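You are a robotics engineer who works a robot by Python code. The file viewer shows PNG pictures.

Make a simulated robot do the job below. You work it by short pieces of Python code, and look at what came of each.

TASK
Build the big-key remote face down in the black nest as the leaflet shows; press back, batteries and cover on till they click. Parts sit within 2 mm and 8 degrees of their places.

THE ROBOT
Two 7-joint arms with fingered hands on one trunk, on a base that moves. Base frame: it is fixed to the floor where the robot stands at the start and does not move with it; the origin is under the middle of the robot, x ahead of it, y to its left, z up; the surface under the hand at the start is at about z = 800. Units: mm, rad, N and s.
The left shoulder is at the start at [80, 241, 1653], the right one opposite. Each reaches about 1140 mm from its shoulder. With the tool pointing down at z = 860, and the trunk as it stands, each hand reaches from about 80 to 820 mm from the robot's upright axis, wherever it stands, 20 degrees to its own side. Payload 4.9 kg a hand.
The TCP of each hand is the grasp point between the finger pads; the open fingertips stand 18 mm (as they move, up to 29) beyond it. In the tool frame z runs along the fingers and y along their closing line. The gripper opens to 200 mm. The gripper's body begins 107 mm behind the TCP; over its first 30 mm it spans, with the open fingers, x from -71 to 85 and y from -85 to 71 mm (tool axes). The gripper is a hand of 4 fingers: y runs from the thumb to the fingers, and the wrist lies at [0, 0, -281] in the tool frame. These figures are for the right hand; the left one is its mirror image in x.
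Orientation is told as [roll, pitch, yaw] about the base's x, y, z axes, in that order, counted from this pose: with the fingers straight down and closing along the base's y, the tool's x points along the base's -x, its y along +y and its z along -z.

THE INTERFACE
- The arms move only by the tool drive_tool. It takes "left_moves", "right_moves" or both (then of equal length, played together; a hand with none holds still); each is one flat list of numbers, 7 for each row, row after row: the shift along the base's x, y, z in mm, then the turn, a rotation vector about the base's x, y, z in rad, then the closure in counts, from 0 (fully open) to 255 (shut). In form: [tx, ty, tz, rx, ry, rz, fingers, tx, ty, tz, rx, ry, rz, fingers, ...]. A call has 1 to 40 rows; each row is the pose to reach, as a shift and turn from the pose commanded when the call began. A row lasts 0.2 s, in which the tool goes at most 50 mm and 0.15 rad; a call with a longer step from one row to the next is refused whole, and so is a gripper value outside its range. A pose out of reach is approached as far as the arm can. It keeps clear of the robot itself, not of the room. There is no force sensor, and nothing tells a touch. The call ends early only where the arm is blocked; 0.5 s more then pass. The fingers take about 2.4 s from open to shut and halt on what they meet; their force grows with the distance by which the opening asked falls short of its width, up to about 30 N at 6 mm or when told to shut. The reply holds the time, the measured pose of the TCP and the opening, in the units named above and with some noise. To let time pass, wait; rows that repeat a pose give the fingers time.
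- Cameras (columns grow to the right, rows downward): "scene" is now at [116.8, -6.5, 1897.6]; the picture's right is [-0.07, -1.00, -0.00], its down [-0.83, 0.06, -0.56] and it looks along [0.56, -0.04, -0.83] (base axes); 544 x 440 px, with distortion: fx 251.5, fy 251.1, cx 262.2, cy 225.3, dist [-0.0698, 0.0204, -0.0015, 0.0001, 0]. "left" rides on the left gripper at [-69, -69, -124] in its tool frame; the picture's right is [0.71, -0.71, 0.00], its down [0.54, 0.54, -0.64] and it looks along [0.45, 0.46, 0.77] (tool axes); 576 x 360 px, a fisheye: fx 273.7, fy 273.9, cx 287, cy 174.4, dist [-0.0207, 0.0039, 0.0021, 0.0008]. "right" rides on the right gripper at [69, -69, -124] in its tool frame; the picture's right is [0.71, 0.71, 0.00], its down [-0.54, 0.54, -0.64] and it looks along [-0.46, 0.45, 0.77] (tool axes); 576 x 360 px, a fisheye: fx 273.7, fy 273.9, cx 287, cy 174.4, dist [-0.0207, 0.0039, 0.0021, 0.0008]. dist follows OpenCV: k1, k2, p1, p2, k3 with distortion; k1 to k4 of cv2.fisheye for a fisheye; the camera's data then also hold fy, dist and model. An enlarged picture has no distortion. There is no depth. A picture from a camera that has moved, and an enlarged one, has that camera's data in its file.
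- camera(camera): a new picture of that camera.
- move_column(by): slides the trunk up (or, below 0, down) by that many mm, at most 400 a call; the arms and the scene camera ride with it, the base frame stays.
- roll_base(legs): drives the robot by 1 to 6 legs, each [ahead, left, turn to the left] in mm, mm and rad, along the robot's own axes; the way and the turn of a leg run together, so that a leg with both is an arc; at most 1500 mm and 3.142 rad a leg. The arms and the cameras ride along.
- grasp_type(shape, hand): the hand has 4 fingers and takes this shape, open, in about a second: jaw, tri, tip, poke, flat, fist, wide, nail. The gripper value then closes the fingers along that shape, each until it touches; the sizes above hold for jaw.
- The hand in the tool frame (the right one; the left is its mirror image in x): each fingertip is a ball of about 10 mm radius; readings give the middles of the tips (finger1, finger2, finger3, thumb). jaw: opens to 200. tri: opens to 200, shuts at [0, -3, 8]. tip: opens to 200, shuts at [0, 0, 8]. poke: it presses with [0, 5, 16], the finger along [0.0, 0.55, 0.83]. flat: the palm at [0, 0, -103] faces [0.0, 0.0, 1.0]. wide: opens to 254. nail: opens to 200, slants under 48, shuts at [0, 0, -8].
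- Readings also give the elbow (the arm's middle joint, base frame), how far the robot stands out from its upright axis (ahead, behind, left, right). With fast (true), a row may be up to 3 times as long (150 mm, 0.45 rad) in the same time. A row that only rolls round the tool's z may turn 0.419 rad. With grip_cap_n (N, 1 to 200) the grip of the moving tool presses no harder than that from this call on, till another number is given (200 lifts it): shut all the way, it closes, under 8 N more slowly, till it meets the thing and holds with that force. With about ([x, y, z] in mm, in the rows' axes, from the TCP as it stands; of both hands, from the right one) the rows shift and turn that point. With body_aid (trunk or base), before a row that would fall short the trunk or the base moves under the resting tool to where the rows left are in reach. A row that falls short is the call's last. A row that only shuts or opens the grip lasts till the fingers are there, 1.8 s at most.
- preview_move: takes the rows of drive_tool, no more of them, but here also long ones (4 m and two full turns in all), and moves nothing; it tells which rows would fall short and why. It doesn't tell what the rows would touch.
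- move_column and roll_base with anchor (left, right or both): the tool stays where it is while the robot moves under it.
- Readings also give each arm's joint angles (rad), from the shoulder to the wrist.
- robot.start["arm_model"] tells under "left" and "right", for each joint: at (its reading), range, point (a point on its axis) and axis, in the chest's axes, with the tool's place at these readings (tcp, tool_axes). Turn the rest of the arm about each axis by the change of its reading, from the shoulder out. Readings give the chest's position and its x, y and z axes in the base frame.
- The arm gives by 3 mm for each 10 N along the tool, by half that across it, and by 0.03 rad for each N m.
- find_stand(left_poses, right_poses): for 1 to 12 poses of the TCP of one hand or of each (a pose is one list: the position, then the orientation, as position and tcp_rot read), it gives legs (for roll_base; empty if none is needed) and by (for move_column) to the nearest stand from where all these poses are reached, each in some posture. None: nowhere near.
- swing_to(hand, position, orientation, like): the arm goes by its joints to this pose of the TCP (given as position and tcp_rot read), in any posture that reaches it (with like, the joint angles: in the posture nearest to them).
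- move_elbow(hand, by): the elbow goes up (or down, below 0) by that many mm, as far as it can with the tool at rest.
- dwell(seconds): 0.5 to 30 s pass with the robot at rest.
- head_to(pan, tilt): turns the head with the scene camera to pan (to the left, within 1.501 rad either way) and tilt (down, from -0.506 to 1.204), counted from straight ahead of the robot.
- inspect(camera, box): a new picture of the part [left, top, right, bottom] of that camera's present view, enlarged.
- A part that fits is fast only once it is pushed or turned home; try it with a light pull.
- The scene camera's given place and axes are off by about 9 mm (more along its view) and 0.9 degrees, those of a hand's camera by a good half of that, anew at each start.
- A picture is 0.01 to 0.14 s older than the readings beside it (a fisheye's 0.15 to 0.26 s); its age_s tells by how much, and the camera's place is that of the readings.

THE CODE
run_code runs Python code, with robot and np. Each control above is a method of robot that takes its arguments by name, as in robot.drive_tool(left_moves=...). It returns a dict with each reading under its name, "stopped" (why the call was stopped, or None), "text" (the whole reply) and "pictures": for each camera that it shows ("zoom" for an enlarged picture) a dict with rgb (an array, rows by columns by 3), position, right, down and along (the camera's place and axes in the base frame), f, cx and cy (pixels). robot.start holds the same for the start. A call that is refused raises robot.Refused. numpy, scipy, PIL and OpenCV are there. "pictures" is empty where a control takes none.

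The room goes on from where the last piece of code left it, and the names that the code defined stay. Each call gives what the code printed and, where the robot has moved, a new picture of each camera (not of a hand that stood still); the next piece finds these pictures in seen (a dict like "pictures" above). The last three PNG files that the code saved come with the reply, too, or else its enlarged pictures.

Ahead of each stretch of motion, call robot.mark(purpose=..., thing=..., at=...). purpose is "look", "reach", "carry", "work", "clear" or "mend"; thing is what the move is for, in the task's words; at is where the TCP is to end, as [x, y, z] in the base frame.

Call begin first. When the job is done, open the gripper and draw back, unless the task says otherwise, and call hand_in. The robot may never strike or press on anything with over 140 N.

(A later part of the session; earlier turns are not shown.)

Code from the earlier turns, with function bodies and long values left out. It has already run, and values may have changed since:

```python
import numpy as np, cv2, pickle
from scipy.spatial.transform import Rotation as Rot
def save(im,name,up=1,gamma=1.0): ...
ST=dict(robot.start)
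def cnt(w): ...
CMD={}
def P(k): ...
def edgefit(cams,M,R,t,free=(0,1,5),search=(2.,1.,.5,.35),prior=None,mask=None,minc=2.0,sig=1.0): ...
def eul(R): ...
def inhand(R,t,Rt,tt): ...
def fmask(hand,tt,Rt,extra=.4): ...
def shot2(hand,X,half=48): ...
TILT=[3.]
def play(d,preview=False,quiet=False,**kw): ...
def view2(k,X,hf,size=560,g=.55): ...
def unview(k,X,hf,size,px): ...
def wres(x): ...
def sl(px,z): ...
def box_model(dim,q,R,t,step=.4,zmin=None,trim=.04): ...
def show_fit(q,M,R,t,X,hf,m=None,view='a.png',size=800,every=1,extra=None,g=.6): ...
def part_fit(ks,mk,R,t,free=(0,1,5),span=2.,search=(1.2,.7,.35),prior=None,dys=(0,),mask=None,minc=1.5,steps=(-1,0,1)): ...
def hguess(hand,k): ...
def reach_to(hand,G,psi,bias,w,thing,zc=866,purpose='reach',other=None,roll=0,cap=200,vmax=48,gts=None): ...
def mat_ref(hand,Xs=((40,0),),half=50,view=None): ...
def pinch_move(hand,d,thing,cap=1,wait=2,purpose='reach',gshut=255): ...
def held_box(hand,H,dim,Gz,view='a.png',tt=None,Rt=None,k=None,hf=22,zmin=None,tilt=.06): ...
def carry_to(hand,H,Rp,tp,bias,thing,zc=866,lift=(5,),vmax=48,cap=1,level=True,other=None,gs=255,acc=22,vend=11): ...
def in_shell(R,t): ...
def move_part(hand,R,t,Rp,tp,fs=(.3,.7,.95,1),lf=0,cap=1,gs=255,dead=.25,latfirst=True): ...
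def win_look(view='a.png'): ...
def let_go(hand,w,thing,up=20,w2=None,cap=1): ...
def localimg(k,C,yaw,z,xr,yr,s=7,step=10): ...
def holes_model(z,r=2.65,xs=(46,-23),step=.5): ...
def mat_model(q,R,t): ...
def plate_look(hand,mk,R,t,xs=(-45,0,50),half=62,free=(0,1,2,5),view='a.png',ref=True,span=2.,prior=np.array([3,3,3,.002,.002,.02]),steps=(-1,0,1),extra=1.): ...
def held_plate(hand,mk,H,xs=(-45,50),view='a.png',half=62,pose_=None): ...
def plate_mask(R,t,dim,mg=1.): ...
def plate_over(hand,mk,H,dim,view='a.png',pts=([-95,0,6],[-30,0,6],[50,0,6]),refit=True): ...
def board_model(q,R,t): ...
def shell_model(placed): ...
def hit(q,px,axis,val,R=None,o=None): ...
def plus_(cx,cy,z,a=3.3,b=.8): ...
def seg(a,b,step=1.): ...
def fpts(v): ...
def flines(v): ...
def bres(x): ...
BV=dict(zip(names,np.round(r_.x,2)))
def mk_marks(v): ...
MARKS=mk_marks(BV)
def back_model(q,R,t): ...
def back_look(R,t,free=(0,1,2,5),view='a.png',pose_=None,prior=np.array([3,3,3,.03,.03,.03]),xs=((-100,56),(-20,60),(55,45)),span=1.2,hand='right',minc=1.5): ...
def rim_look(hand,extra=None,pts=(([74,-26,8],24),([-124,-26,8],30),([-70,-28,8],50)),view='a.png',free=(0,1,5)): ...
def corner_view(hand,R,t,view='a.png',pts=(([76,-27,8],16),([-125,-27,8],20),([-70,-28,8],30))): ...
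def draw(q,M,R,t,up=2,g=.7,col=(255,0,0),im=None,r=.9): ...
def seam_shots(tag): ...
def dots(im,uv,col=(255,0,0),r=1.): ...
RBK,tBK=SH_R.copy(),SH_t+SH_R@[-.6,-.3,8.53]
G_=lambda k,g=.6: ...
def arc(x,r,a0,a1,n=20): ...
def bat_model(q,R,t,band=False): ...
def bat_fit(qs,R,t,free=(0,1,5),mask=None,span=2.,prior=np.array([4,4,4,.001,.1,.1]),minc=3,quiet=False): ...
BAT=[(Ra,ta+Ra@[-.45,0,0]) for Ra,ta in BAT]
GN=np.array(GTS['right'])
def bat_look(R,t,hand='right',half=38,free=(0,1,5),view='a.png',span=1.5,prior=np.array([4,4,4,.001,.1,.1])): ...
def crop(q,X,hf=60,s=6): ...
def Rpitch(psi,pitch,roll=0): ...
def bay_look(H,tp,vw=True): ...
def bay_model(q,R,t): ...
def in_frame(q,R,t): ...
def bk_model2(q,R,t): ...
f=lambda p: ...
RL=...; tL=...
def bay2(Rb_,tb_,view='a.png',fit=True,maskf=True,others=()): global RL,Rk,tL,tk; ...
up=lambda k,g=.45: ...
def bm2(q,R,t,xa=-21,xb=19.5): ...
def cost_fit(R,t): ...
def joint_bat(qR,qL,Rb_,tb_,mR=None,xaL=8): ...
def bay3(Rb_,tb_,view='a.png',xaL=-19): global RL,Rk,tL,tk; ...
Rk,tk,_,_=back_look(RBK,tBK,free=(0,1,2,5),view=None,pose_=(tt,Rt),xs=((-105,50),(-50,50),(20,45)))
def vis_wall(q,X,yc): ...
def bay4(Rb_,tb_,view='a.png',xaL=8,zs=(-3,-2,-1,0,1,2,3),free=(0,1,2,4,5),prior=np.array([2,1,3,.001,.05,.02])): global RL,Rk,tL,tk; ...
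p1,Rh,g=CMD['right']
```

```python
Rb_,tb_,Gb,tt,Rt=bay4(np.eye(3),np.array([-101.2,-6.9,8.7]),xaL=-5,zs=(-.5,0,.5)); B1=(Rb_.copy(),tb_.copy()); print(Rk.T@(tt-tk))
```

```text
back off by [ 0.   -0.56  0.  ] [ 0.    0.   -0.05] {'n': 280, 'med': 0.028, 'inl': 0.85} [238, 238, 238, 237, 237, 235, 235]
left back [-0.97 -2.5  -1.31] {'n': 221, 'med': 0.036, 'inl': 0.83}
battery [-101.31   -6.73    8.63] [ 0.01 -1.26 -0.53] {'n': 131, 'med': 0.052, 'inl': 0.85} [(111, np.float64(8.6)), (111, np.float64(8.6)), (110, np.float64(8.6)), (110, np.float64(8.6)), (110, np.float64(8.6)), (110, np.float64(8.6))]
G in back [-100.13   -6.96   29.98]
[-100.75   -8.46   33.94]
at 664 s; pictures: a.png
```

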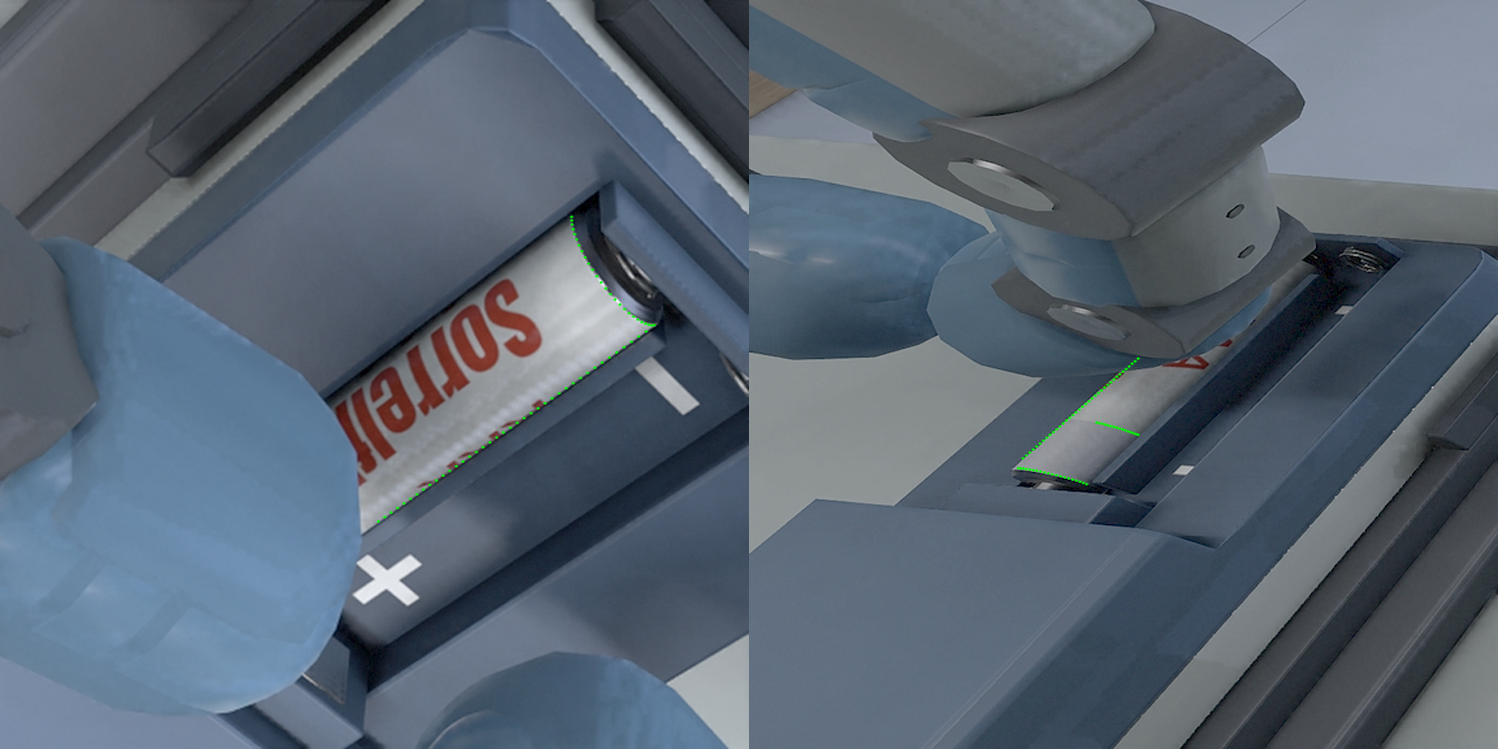

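```python
Rb,tb=BAT[1]; tb=tb+Rb@[-.65,0,0]
reach_to('right',np.r_[tb[:2],819.],-3.0,(-1.,1.8,-.3),7,'second battery',zc=868,cap=200)
Ra,ta,tt,Rt,qn=bat_look(Rb,tb,half=42); print(ta-tb)
```

```text
right t 667.2 pos [1024.6 -152.4  821.8] err [-1.68  0.39 -1.5 ] rpy [ 0.17 -0.17 -3.32] rerr [ 0.16 -0.18 -0.32] w 7.9 q [0.541, 0.323, -0.908, 1.361, 0.253, -1.559, -1.171] chestz 1563.5
  tips [[143.6, 0.1, -11.2], [-0.1, 13.5, -7.9], [-142.4, 0.2, -9.8], [0.2, -14.2, -7.2]]
15 rows
bat [1026.36 -150.1   809.3 ] [ 0.    0.   -3.13] {'n': 77, 'med': 0.047, 'inl': 0.9} [69, 69, 69, 69, 69, 69, 69, 50, 49]
G in bat [-1.46  0.42  9.05]
[ 0.7  -0.59  0.  ]
at 667 s; pictures: scene, right, a.png
```

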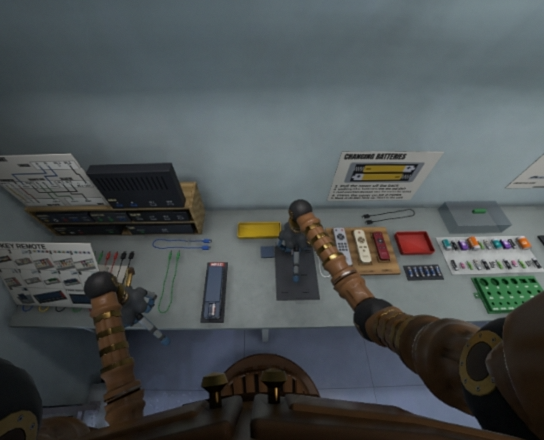

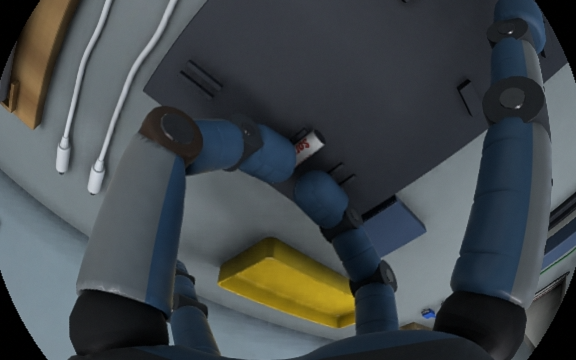

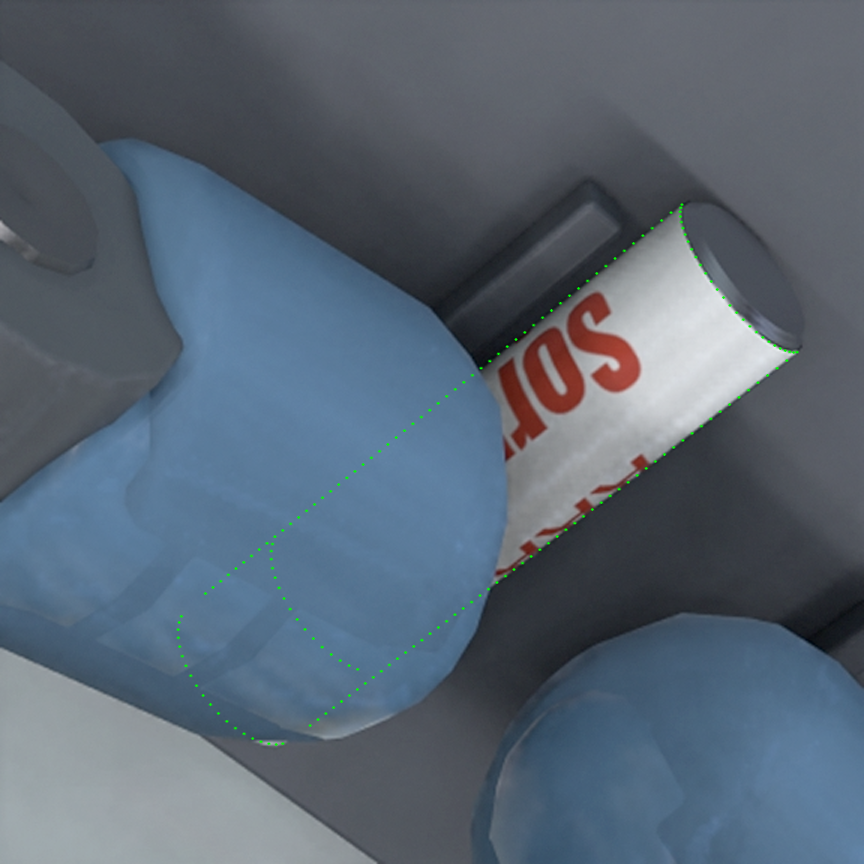

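```python
Gb=Ra.T@(tt+Rt@GN-ta); p0,Rc,g=CMD['right']; d=Ra@(np.array([-.2,.1,0])-Gb); d[2]=810.5-p0[2]; print(d)
pinch_move('right',d,'second battery',cap=2)
Ra,ta,tt,Rt,qn=bat_look(Ra,ta,view=None,half=42); H0=inhand(Ra,ta,Rt,tt); p0,Rc,g=CMD['right']; print(ST['right_gripper_width'])
if 1.5<ST['right_gripper_width']<6:
    robot.mark(purpose='carry',thing='second battery',at=[float(v) for v in p0+[0,0,9]])
    r=play({'right':[(p0+[0,0,z_],Rc,255) for z_ in (.4,.9,1.5,2.2,3.2,4.6,6.5,9)]},grip_cap_n=2)
    k=shot2('right',ta,38); tt,Rt=hguess('right',k)
    Ra,ta,tt,Rt,qn=bat_look(Rt@H0[0],tt+Rt@H0[1]+[0,0,-1],free=(0,1,2,4,5),view='a.png',half=42,prior=np.array([2,2,1,.001,.05,.1]))
    H=inhand(Ra,ta,Rt,tt); print(H[1],H0[1])
```

```text
[  1.24  -0.39 -12.8 ]
right t 668.9 pos [1027.4 -153.4  810.4] err [-0.12 -0.22 -0.1 ] rpy [ 0.17 -0.17 -3.32] rerr [ 0.16 -0.18 -0.32] w 1.3 q [0.529, 0.33, -0.906, 1.321, 0.258, -1.527, -1.171] chestz 1563.5
  tips [[140.1, 0.8, -7.7], [0.5, 12.9, -6.5], [-140.9, 0.4, -9.5], [-0.3, -11.0, -5.9]]
bat [1026.06 -150.44  809.3 ] [ 0.    0.   -3.31] {'n': 94, 'med': 0.039, 'inl': 0.94} [88, 88, 87, 87, 87, 87, 86, 86, 86]
G in bat [ 0.68  0.45 -3.05]
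1.3
at 669 s; pictures: scene, right, 2034_zoom.png
```

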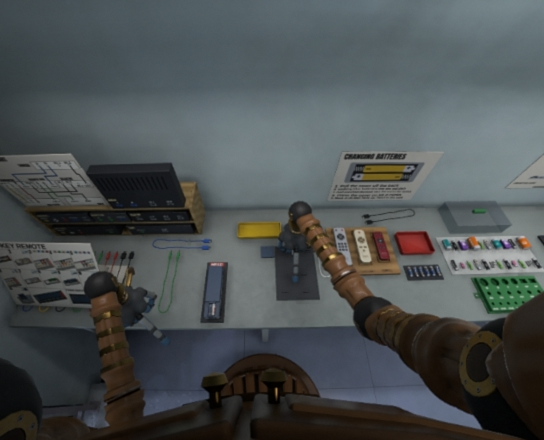

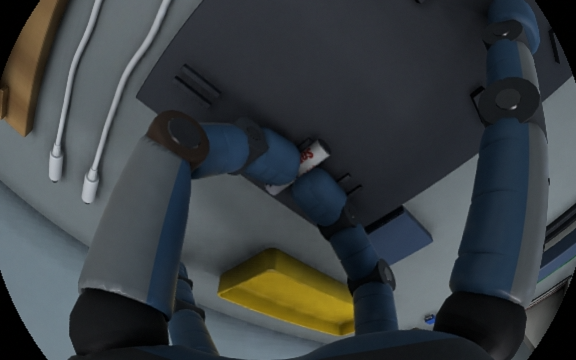

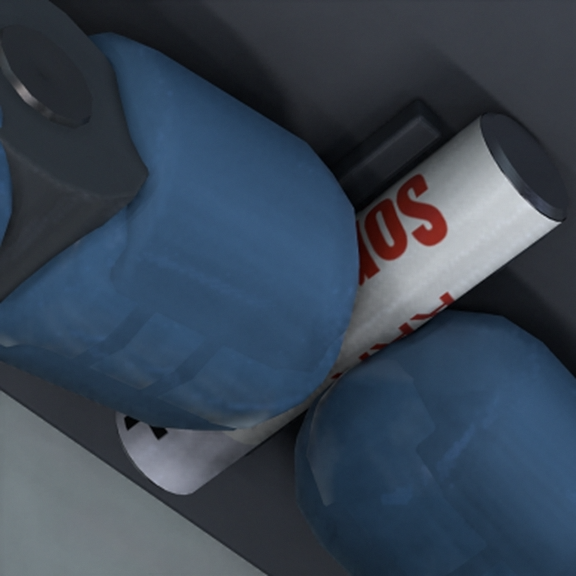

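```python
robot.mark(purpose='carry',thing='second battery',at=[float(v) for v in p0+[0,0,9]])
r=play({'right':[(p0+[0,0,z_],Rc,255) for z_ in (.4,.9,1.5,2.2,3.2,4.6,6.5,9)]},grip_cap_n=2)
k=shot2('right',ta,38); tt,Rt=hguess('right',k)
Ra,ta,tt,Rt,qn=bat_look(Rt@H0[0],tt+Rt@H0[1]+[0,0,-1],free=(0,1,2,4,5),view='a.png',half=42,prior=np.array([2,2,1,.001,.05,.1]))
H=inhand(Ra,ta,Rt,tt); print(H[1],H0[1])
```

```text
right t 671.1 pos [1026.7 -152.6  818.5] err [-0.82  0.58 -1.  ] rpy [ 0.17 -0.17 -3.32] rerr [ 0.16 -0.18 -0.32] w 1.3 q [0.531, 0.33, -0.904, 1.344, 0.257, -1.548, -1.171] chestz 1563.5
  tips [[136.0, 0.3, -5.3], [0.5, 12.9, -6.5], [-135.4, 0.3, -4.7], [-0.3, -11.0, -5.9]]
bat [1026.74 -149.53  817.  ] [ 0.11 -1.43 -4.18] {'n': 89, 'med': 0.013, 'inl': 0.99} [88, 88, 88, 88, 88, 88, 88, 88, 88]
G in bat [-0.09 -0.22 -1.96]
[-0.35  1.73  2.04] [0.37 1.06 0.95]
at 671 s; pictures: scene, right, a.png
```

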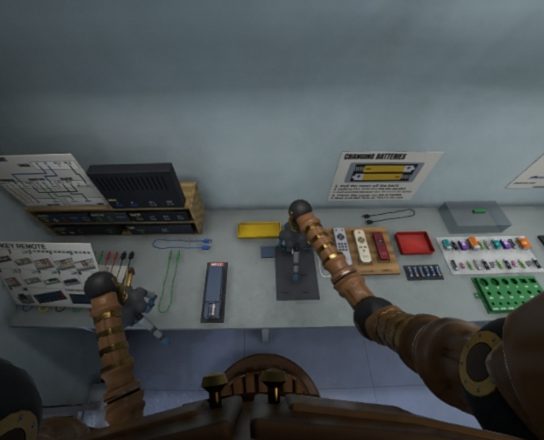

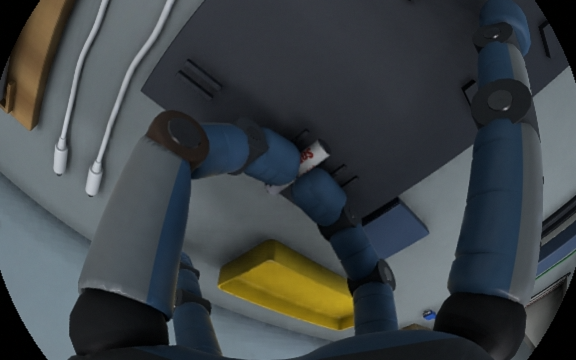

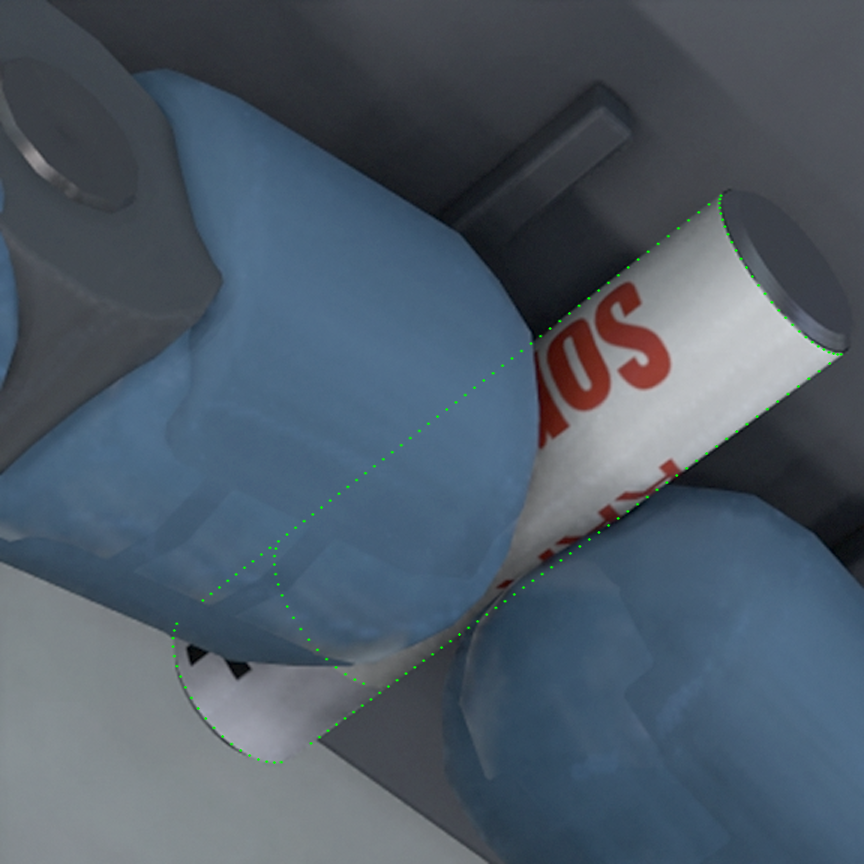

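```python
TILT[0]=9
Rh=Rpitch(-2.25,-3,-7); Rp=Rh@H[0]; print(eul(Rp))
tp=tBK+RBK@[-101.2,6.96-.5,22.5]
carry_to('right',H,Rp,tp,(-1,2.4,0),'second battery',zc=866,lift=(4,12),vmax=44,cap=1.5,level=False,acc=14,vend=8)
k=shot2('right',tp,38); tt,Rt=hguess('right',k)
Rb_,tb_=RBK.T@Rt@H[0],RBK.T@(tt+Rt@H[1]-tBK)
Rb_,tb_,Gb,tt,Rt=bay3(Rb_,tb_,xaL=12); H=inhand(Rk@Rb_,tk+Rk@tb_,Rt,tt); print(H[1])
```

```text
[-7.03 -4.34 -2.97]
to [784.12 196.79 846.98] [-7.   -3.   -2.25]
right t 675.2 pos [782.9 198.  845.7] err [-1.22  1.21 -1.28] rpy [-6.82 -2.98 -2.29] rerr [ 0.18  0.01 -0.03] w 1.8 q [-0.185, 0.333, -1.072, 1.452, 0.208, -1.714, -0.286] chestz 1563.3
  tips [[137.6, -0.1, -5.9], [0.5, 12.9, -6.5], [-139.8, 0.2, -8.5], [-0.3, -11.0, -5.9]]
19 rows
back off by [ 0.5  -0.93  0.35] [ 0.    0.   -0.01] {'n': 165, 'med': 0.021, 'inl': 0.9} [148, 148, 147, 147, 147, 131, 120]
left back [ 0.06 -1.22 -0.84] {'n': 177, 'med': 0.032, 'inl': 0.82}
bat [-102.06    7.72   21.82] [-6.86 -4.12  0.17] {'n': 92, 'med': 0.014, 'inl': 0.96} [88, 88, 88, 88, 88, 88, 88, 88, 54]
[-101.82    7.9    21.43] [-6.86 -4.36  0.06] {'n': 151, 'med': 0.026, 'inl': 0.87} [131, 131, 131, 109, 106, 105, 104, 100, 100, 99]
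G in back [-101.97    7.11   19.7 ]
[-0.55  2.07  2.19]
at 675 s; pictures: scene, right, a.png
```

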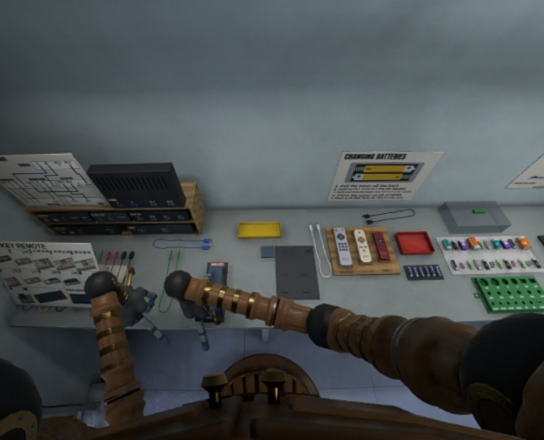

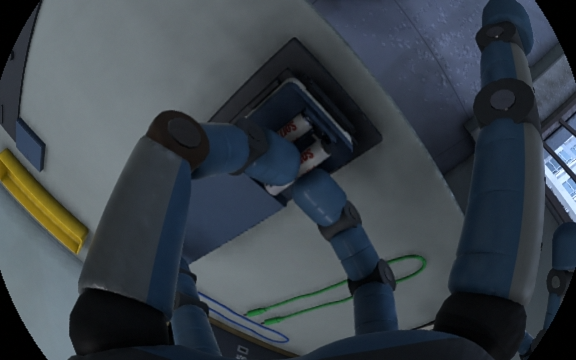

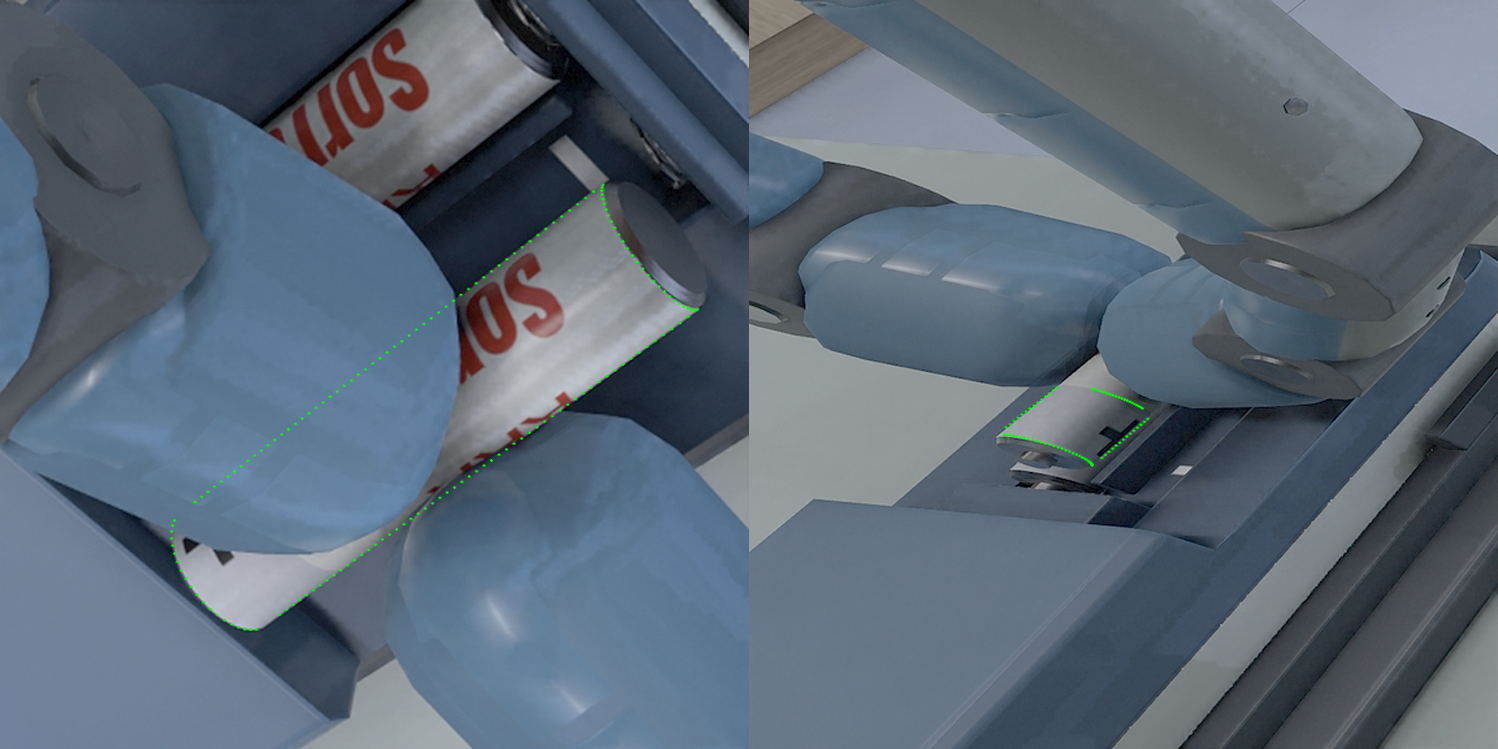

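```python
p0,Rc,g=CMD['right']; d=Rk@[.55,-1.2,0]
robot.mark(purpose='carry',thing='second battery',at=[float(v) for v in p0+d+[0,0,-9]])
r=play({'right':[(p0+d+[0,0,-9.0*f_],Rc,255) for f_ in (.15,.45,.75,.95,1)]},grip_cap_n=1.5)
Rb_,tb_,Gb,tt,Rt=bay3(Rb_,np.array([-101.3,6.8,13.3]),xaL=14); print(inhand(Rk@Rb_,tk+Rk@tb_,Rt,tt)[1])
```

```text
right t 676.6 pos [784.6 197.4 838.2] err [0.   1.83 0.22] rpy [-6.82 -2.98 -2.29] rerr [ 0.18  0.01 -0.03] w 2.4 q [-0.187, 0.332, -1.072, 1.433, 0.206, -1.693, -0.291] chestz 1563.4
  tips [[137.6, -0.1, -5.9], [0.5, 12.9, -6.5], [-139.8, 0.2, -8.5], [0.4, -11.4, -8.8]]
back off by [ 2.13  1.82 -3.31] [0.   0.   0.25] {'n': 131, 'med': 0.01, 'inl': 0.97} [127, 124, 124, 124, 124, 124, 122]
left back [ 0.52 -1.35 -0.89] {'n': 161, 'med': 0.035, 'inl': 0.86}
bat [-102.44    4.42   17.04] [-6.86 -5.52 -0.18] {'n': 80, 'med': 0.01, 'inl': 1.0} [80, 80, 80, 80, 80, 80, 80, 80, 68]
[-102.94    4.     17.89] [-6.86 -4.89  0.01] {'n': 102, 'med': 0.041, 'inl': 0.95} [97, 97, 95, 93, 93, 92, 88, 87, 86, 86]
G in back [-102.38    3.66   14.79]
[0.09 1.47 0.86]
at 679 s; pictures: scene, right, a.png
```

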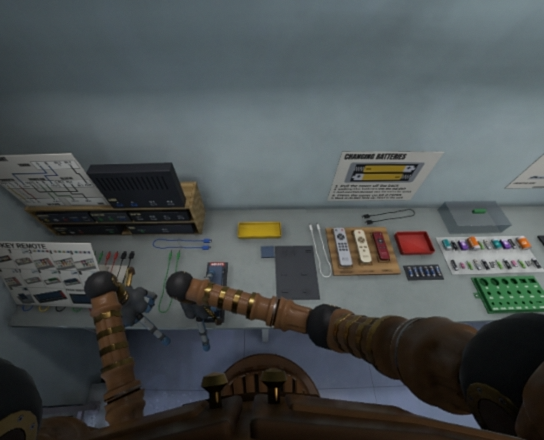

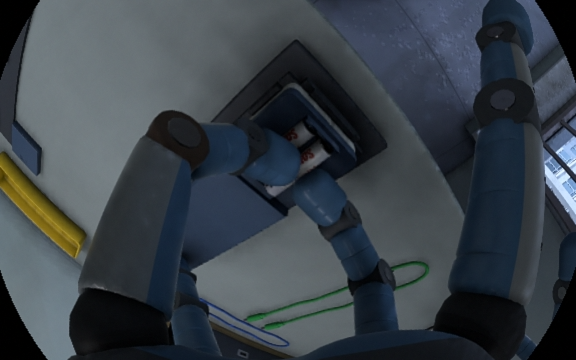

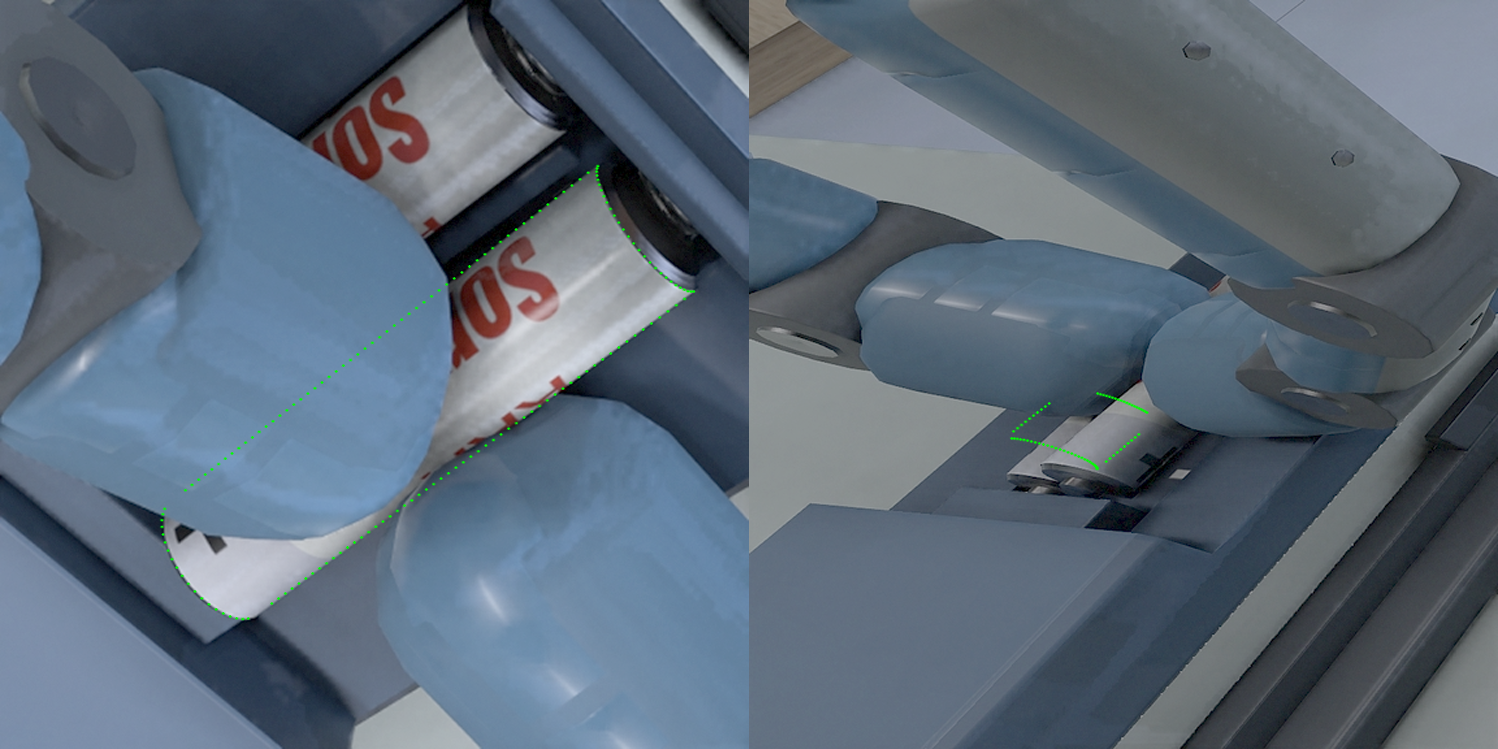

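```python
def bay_model(q,R,t,b1=True):
    v=BV; o=R.T@(q['position']-t); M=back_model(q,R,t)[len(MARKS):]
    E=[M,seg([-73,-26,18.09],[-73,26,18.09],.7),seg([-120,-12.67,9.07],[-100,-12.67,9.07],.7),seg([v['xt1'],-12,v['zt']],[v['xt1'],12,v['zt']],.7),seg([v['xh1'],-4,v['zh']],[v['xh1'],12,v['zh']],.7),seg([-124,-29,-8.53],[-85,-29,-8.53],3)]
    return np.vstack(E)
def back_near(R,t,tt,Rt,view=None,model=bay_model):
    ks=[shot2('right',t+R@[x,0,8],h_) for x,h_ in ((-105,50),(-105,75),(20,45))]; qs=[P(k_) for k_ in ks]; fm_=fmask('right',tt,Rt,1.5); M=model(qs[0],R,t); res=[]; los=t+R@[-101,0,9]-qs[0]['position']; los/=np.linalg.norm(los)
    for s_ in (-2,-1,0,1,2):
      for dd in ([0,0,0],[.8,0,0],[-.8,0,0],[0,.8,0],[0,-.8,0]):
        try:
            R1,t1,i=edgefit(qs,M,R,t+dd+s_*los,free=(0,1,2,5),search=(1.,.6,.35),mask=fm_,minc=1.5,prior=np.array([3,3,3,.01,.01,.01]))
            if np.isfinite(i['inl']): res.append((i['n']*i['inl'],R1,t1,i))
        except Exception: pass
    res.sort(key=lambda x:-x[0]); _,R1,t1,i=res[0]; print('back off by',t1-t,eul(R1@R.T),i,[(round(r_[0]),float(round(r_[2][2]-t[2],1))) for r_ in res[:8]])
    if view: save(np.hstack([draw(q_,M,R1,t1,up=1.1,r=.7) for q_ in qs]),view)
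    return R1,t1
Rk,tk=back_near(RBK,tBK+[.5,-.9,0],tt,Rt,view='a.png')
```

```text
back off by [-0.13 -1.57  1.01] [ 0.    0.   -0.16] {'n': 334, 'med': 0.044, 'inl': 0.87} [(291, 1.0), (291, 1.0), (290, 0.9), (288, 1.0), (288, 1.0), (287, 1.0), (286, 1.0), (286, 1.0)]
at 683 s; pictures: a.png
```

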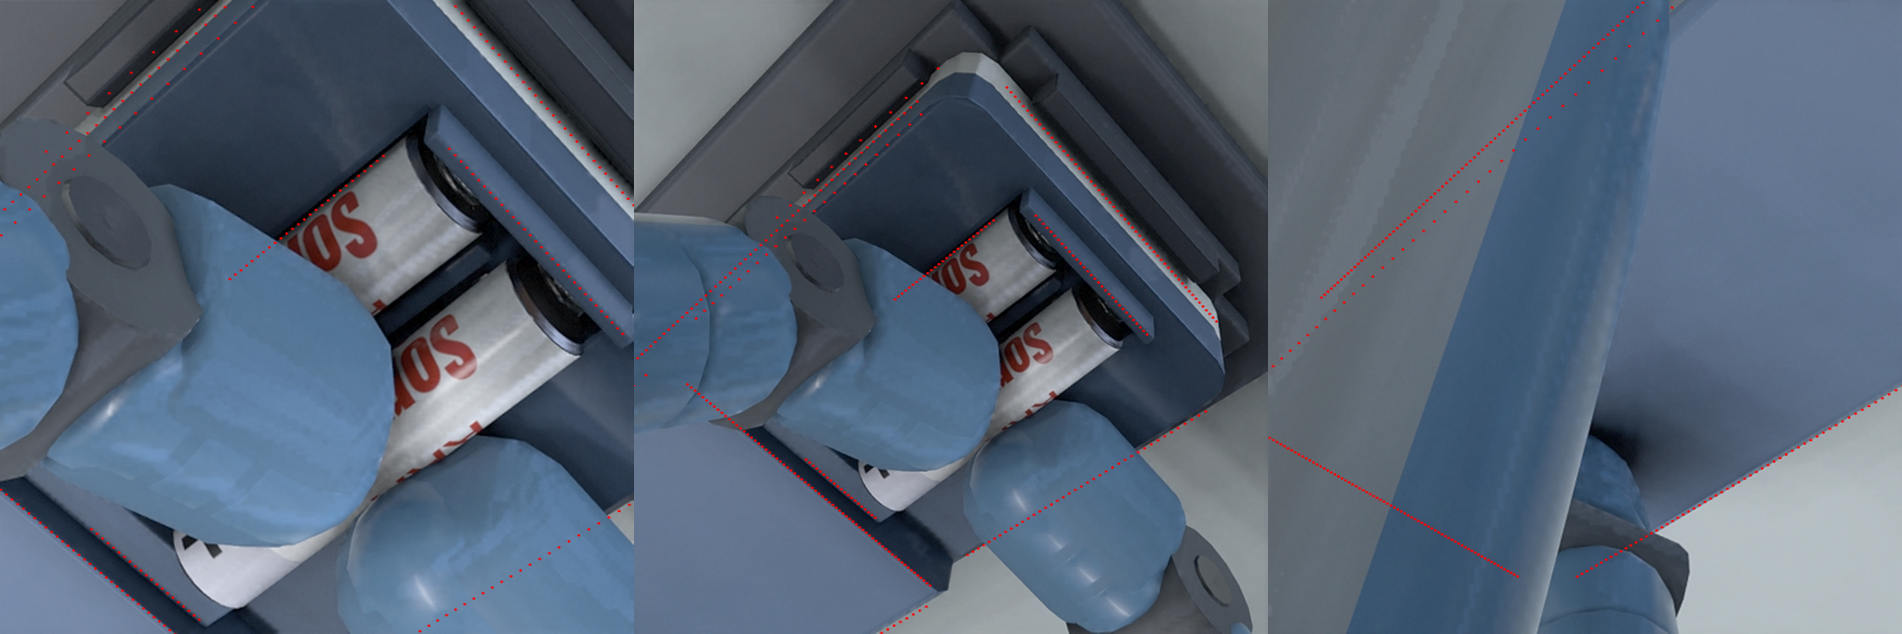

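```python
def bay5(Rb_,tb_,view='a.png',xaL=14,zs=(-1.5,-.75,0,.75,1.5)):
    global RL,tL,Rk,tk
    kr=shot2('right',tBK+RBK@[-104,2,11],50); tt,Rt=hguess('right',kr); qr=P(kr); fm_=fmask('right',tt,Rt,1.)
    kl=shot2('left',tL+RL@[-101,-5,12],30); ql=P(kl)
    RL,tL,i=edgefit([ql],bk_model2(ql,RL,tL),RL,tL,free=(0,1,2,5),search=(1,.6,.35),minc=1.5,prior=np.array([1,1,.3,.01,.01,.01])); print('left back',tL-tBK,i)
    # back in right view: z from kinematics, x and y from seated battery 1 and the outline
    res=[]; R1_,t1_=B1; q0=in_frame(qr,RBK,tBK); Mb=bat_model(q0,R1_,t1_); Mb=np.c_[Mb[:,:3]@R1_.T+t1_,Mb[:,3:6]@R1_.T,Mb[:,6]]; Mb=Mb[vis_wall(q0,Mb[:,:3],-7)&(Mb[:,0]<-100)]
    M=np.vstack([Mb,back_model(qr,RBK,tBK)[len(MARKS):],seg([-73,-26,17.9],[-73,26,17.9],.7)])
    for dz in (-1.5,0,1.5):
      for dx in (-1,0,1):
        for dy in (-2,-1,0,1):
            try:
                Ra,ta,i=edgefit([qr],M,RBK,tBK+[dx,dy,dz],free=(0,1,2,5),search=(.8,.5,.3),mask=fm_,minc=1.5,prior=np.array([3,3,1.5,.01,.01,.005]))
                if np.isfinite(i['inl']): res.append((i['n']*i['inl'],Ra,ta,i))
            except Exception: pass
    res.sort(key=lambda x:-x[0]); _,Rk,tk,i=res[0]; print('right back',tk-tBK,i,[(round(r_[0]),float(round(r_[2][2]-tBK[2],1))) for r_ in res[:6]])
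    qR,qL=in_frame(qr,Rk,tk),in_frame(ql,RL,tL); MR=bat_model(qR,Rb_,tb_); ML=bm2(qL,Rb_,tb_,xaL); M2=np.vstack([MR,ML]); nR=len(MR); res=[]; yc=7
    def mask(q,X):
        ok=np.zeros(len(X),bool)
        if q is qR: ok[:nR]=True; ok&=fm_(qr,X@Rk.T+tk)
        else: ok[nR:]=True
        return ok&vis_wall(q,X,yc)
    for z_ in zs:
      for y_ in (-1,0,1):
       for x_ in (-.7,.7):
        try:
            R,t,i=edgefit([qR,qL],M2,Rb_,tb_+[x_,y_,z_],free=(0,1,2,4,5),search=(.8,.5,.3),minc=2,mask=mask,prior=np.array([2,2,3,.001,.05,.02]))
            if np.isfinite(i['inl']): res.append((i['n']*i['inl'],R,t,i))
        except Exception as e: pass
    res.sort(key=lambda x:-x[0]); _,R,t,i=res[0]; print('battery',t,eul(R),i,[(round(r_[0]),float(round(r_[2][2],1))) for r_ in res[:6]])
    Gb=Rk.T@(tt+Rt@GN-tk); print('G in back',Gb,'in hand',inhand(Rk@R,tk+Rk@t,Rt,tt)[1]); X=M2[:,:3]@R.T+t
    ims=[draw(qR,M2[mask(qR,X)],R,t,up=1.3,r=.8,col=(0,255,0),im=draw(qr,M,Rk,tk,up=1.3,r=.7,g=.6)),draw(qL,M2[mask(qL,X)],R,t,up=1.3,r=.8,col=(0,255,0),g=.5)[::-1,::-1]]
    save(np.hstack(ims),view); return R,t,Gb,tt,Rt
Rb_,tb_,Gb,tt,Rt=bay5(Rot.from_euler('y',-4.4,degrees=True).as_matrix(),np.array([-101.2,7,13.3]))
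```

```text
left back [ 0.57 -1.2  -0.84] {'n': 164, 'med': 0.039, 'inl': 0.81}
right back [ 1.   -0.5   0.12] {'n': 140, 'med': 0.024, 'inl': 0.96} [(134, 0.1), (133, 0.1), (133, 0.1), (133, 0.1), (133, 0.1), (132, 0.1)]
battery [-101.16    6.82   13.22] [-0.   -5.56 -0.03] {'n': 128, 'med': 0.031, 'inl': 0.96} [(123, 13.2), (120, 13.2), (120, 13.2), (120, 13.2), (120, 13.2), (120, 13.2)]
G in back [-101.37    5.9    11.31] in hand [-0.62  2.18  2.01]
at 683 s; pictures: a.png
```

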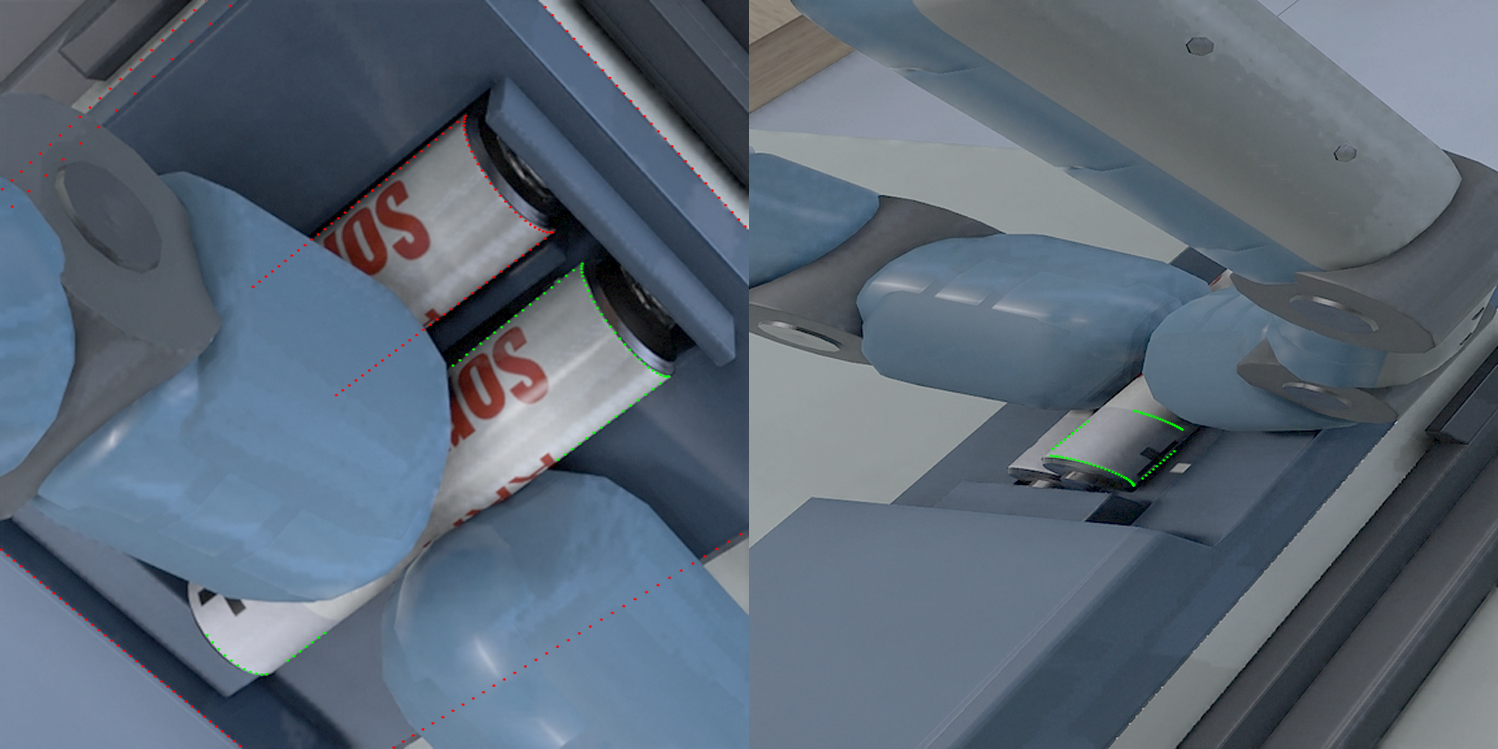

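```python
p0,Rc,g=CMD['right']; Rh=Rpitch(-2.47,-5)
robot.mark(purpose='clear',thing='second battery',at=[float(v) for v in p0+[0,0,11]])
play({'right':[(p0,Rc,cnt(11))]},grip_cap_n=1.5,quiet=True)
d=Rk@(np.array([-99.8,6.9,22.])-Gb); p1=p0+d+(Rc@GN-Rh@GN); rv=Rot.from_matrix(Rh@Rc.T).as_rotvec()
rows=[(p0+(p1-p0)*np.array([fr,fr,fz]),Rot.from_rotvec(rv*fr).as_matrix()@Rc,cnt(11)) for fz,fr in ((.12,0),(.45,.1),(.8,.45),(1,.85),(1,1))]
r=play({'right':rows},grip_cap_n=3)
Rb_,tb_,Gb,tt,Rt=bay5(Rb_,tb_,xaL=10,zs=(-3,-1.5,-.75,0,.75))
```

```text
right t 686.2 pos [786.  196.6 848.5] err [-0.07  0.61 -0.  ] rpy [-0.23 -4.81 -2.64] rerr [-0.22  0.2  -0.19] w 11.0 q [-0.049, 0.241, -1.117, 1.555, 0.133, -1.63, -0.353] chestz 1563.0
  tips [[143.2, 0.2, -11.0], [-0.4, 14.7, -8.0], [-145.2, 0.0, -11.3], [0.5, -16.6, -7.8]]
left back [ 0.96 -0.86 -1.05] {'n': 194, 'med': 0.03, 'inl': 0.91}
right back [ 1.41 -0.96 -0.18] {'n': 142, 'med': 0.024, 'inl': 0.98} [(139, -0.2), (139, -0.2), (138, -0.2), (138, -0.2), (137, -0.2), (137, -0.2)]
battery [-101.29    6.8    13.34] [-0.   -5.18 -0.04] {'n': 175, 'med': 0.036, 'inl': 0.85} [(149, 13.3), (148, 13.3), (148, 13.3), (148, 13.3), (148, 13.4), (145, 13.3)]
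G in back [-100.47    6.86   22.62] in hand [ 1.3   1.47 13.17]
at 686 s; pictures: scene, right, a.png
```

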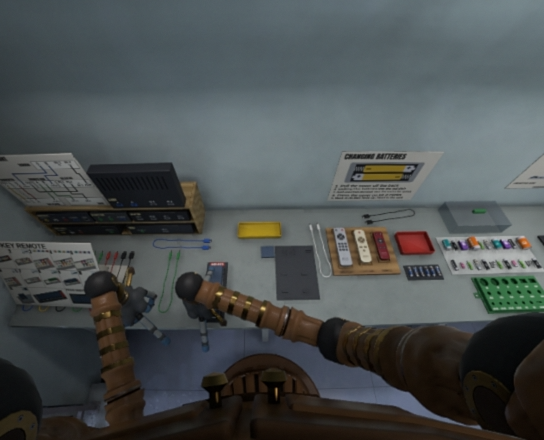

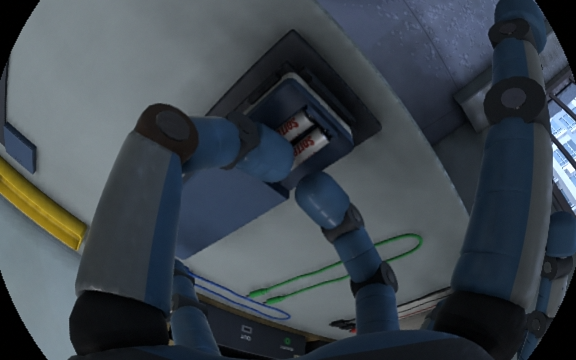

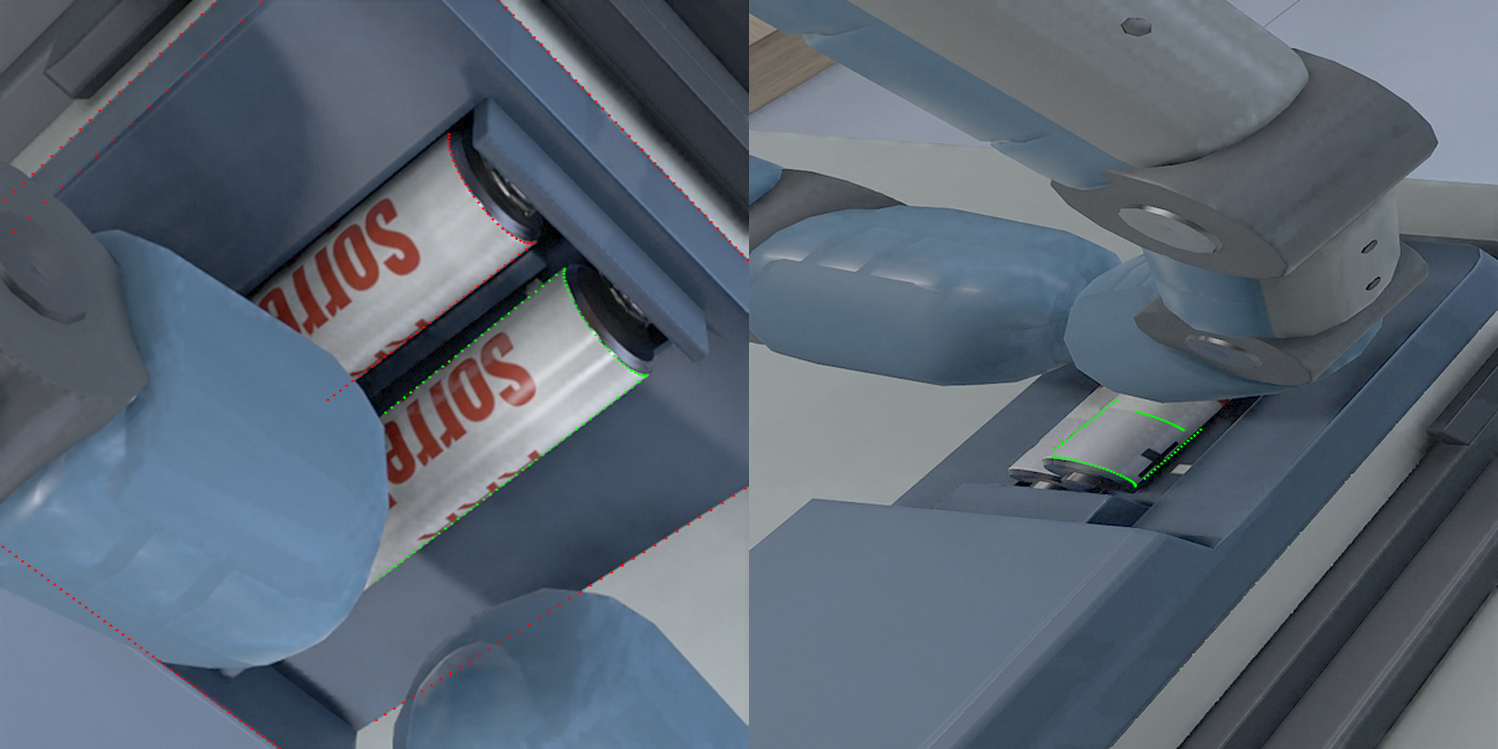

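```python
p1,Rh,g=CMD['right']
robot.mark(purpose='work',thing='second battery',at=[float(v) for v in p1+[0,0,-19]])
r=play({'right':[(p1,Rh,255)]+[(p1+[.4,-.3,-z_],Rh,255) for z_ in (3,6,9,12,15,17.5,19,19)]},grip_cap_n=3)
p2=CMD['right'][0].copy()
robot.mark(purpose='clear',thing='second battery',at=[float(v) for v in p2+[0,0,28]])
r=play({'right':[(p2+[0,0,z_],Rh,c_) for z_,c_ in ((4,255),(10,255),(18,cnt(20)),(25,cnt(20)),(28,cnt(20)))]},grip_cap_n=3)
Rb_,tb_,Gb,tt,Rt=bay5(np.eye(3),np.array([-101.3,6.9,8.7]),xaL=0,zs=(-.5,0,.5))
```

```text
right t 688.3 pos [786.7 196.7 835.8] err [0.23 1.01 6.3 ] rpy [-0.23 -4.98 -2.81] rerr [-0.23  0.03 -0.36] w 0.0 q [-0.058, 0.243, -1.114, 1.518, 0.134, -1.599, -0.351] chestz 1562.1
  tips [[131.5, 0.2, -2.4], [-0.1, 5.2, -11.5], [-131.9, -0.1, -1.5], [-0.1, -7.0, -9.8]]
right t 690.1 pos [785.1 197.7 856.4] err [-1.37  2.01 -1.1 ] rpy [-0.17 -4.76 -2.75] rerr [-0.16  0.25 -0.29] w 20.2 q [-0.051, 0.236, -1.11, 1.576, 0.129, -1.651, -0.356] chestz 1562.0
  tips [[146.5, 0.6, -13.0], [0.3, 18.9, -8.1], [-142.5, -0.5, -11.4], [-0.5, -19.9, -8.3]]
left back [ 0.59 -1.47 -1.17] {'n': 219, 'med': 0.038, 'inl': 0.84}
right back [ 1.58 -0.01  0.83] {'n': 209, 'med': 0.026, 'inl': 0.84} [(176, 0.8), (175, 0.8), (173, 0.8), (163, 0.8), (163, 0.8), (163, 0.8)]
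battery [-101.34    7.15    8.69] [ 0.02 -1.21 -1.38] {'n': 176, 'med': 0.058, 'inl': 0.84} [(148, 8.7), (145, 8.7), (144, 8.7), (143, 8.7), (138, 9.0), (137, 8.9)]
G in back [-100.8     6.11   29.73] in hand [ 2.01  2.62 24.92]
at 690 s; pictures: scene, right, a.png
```

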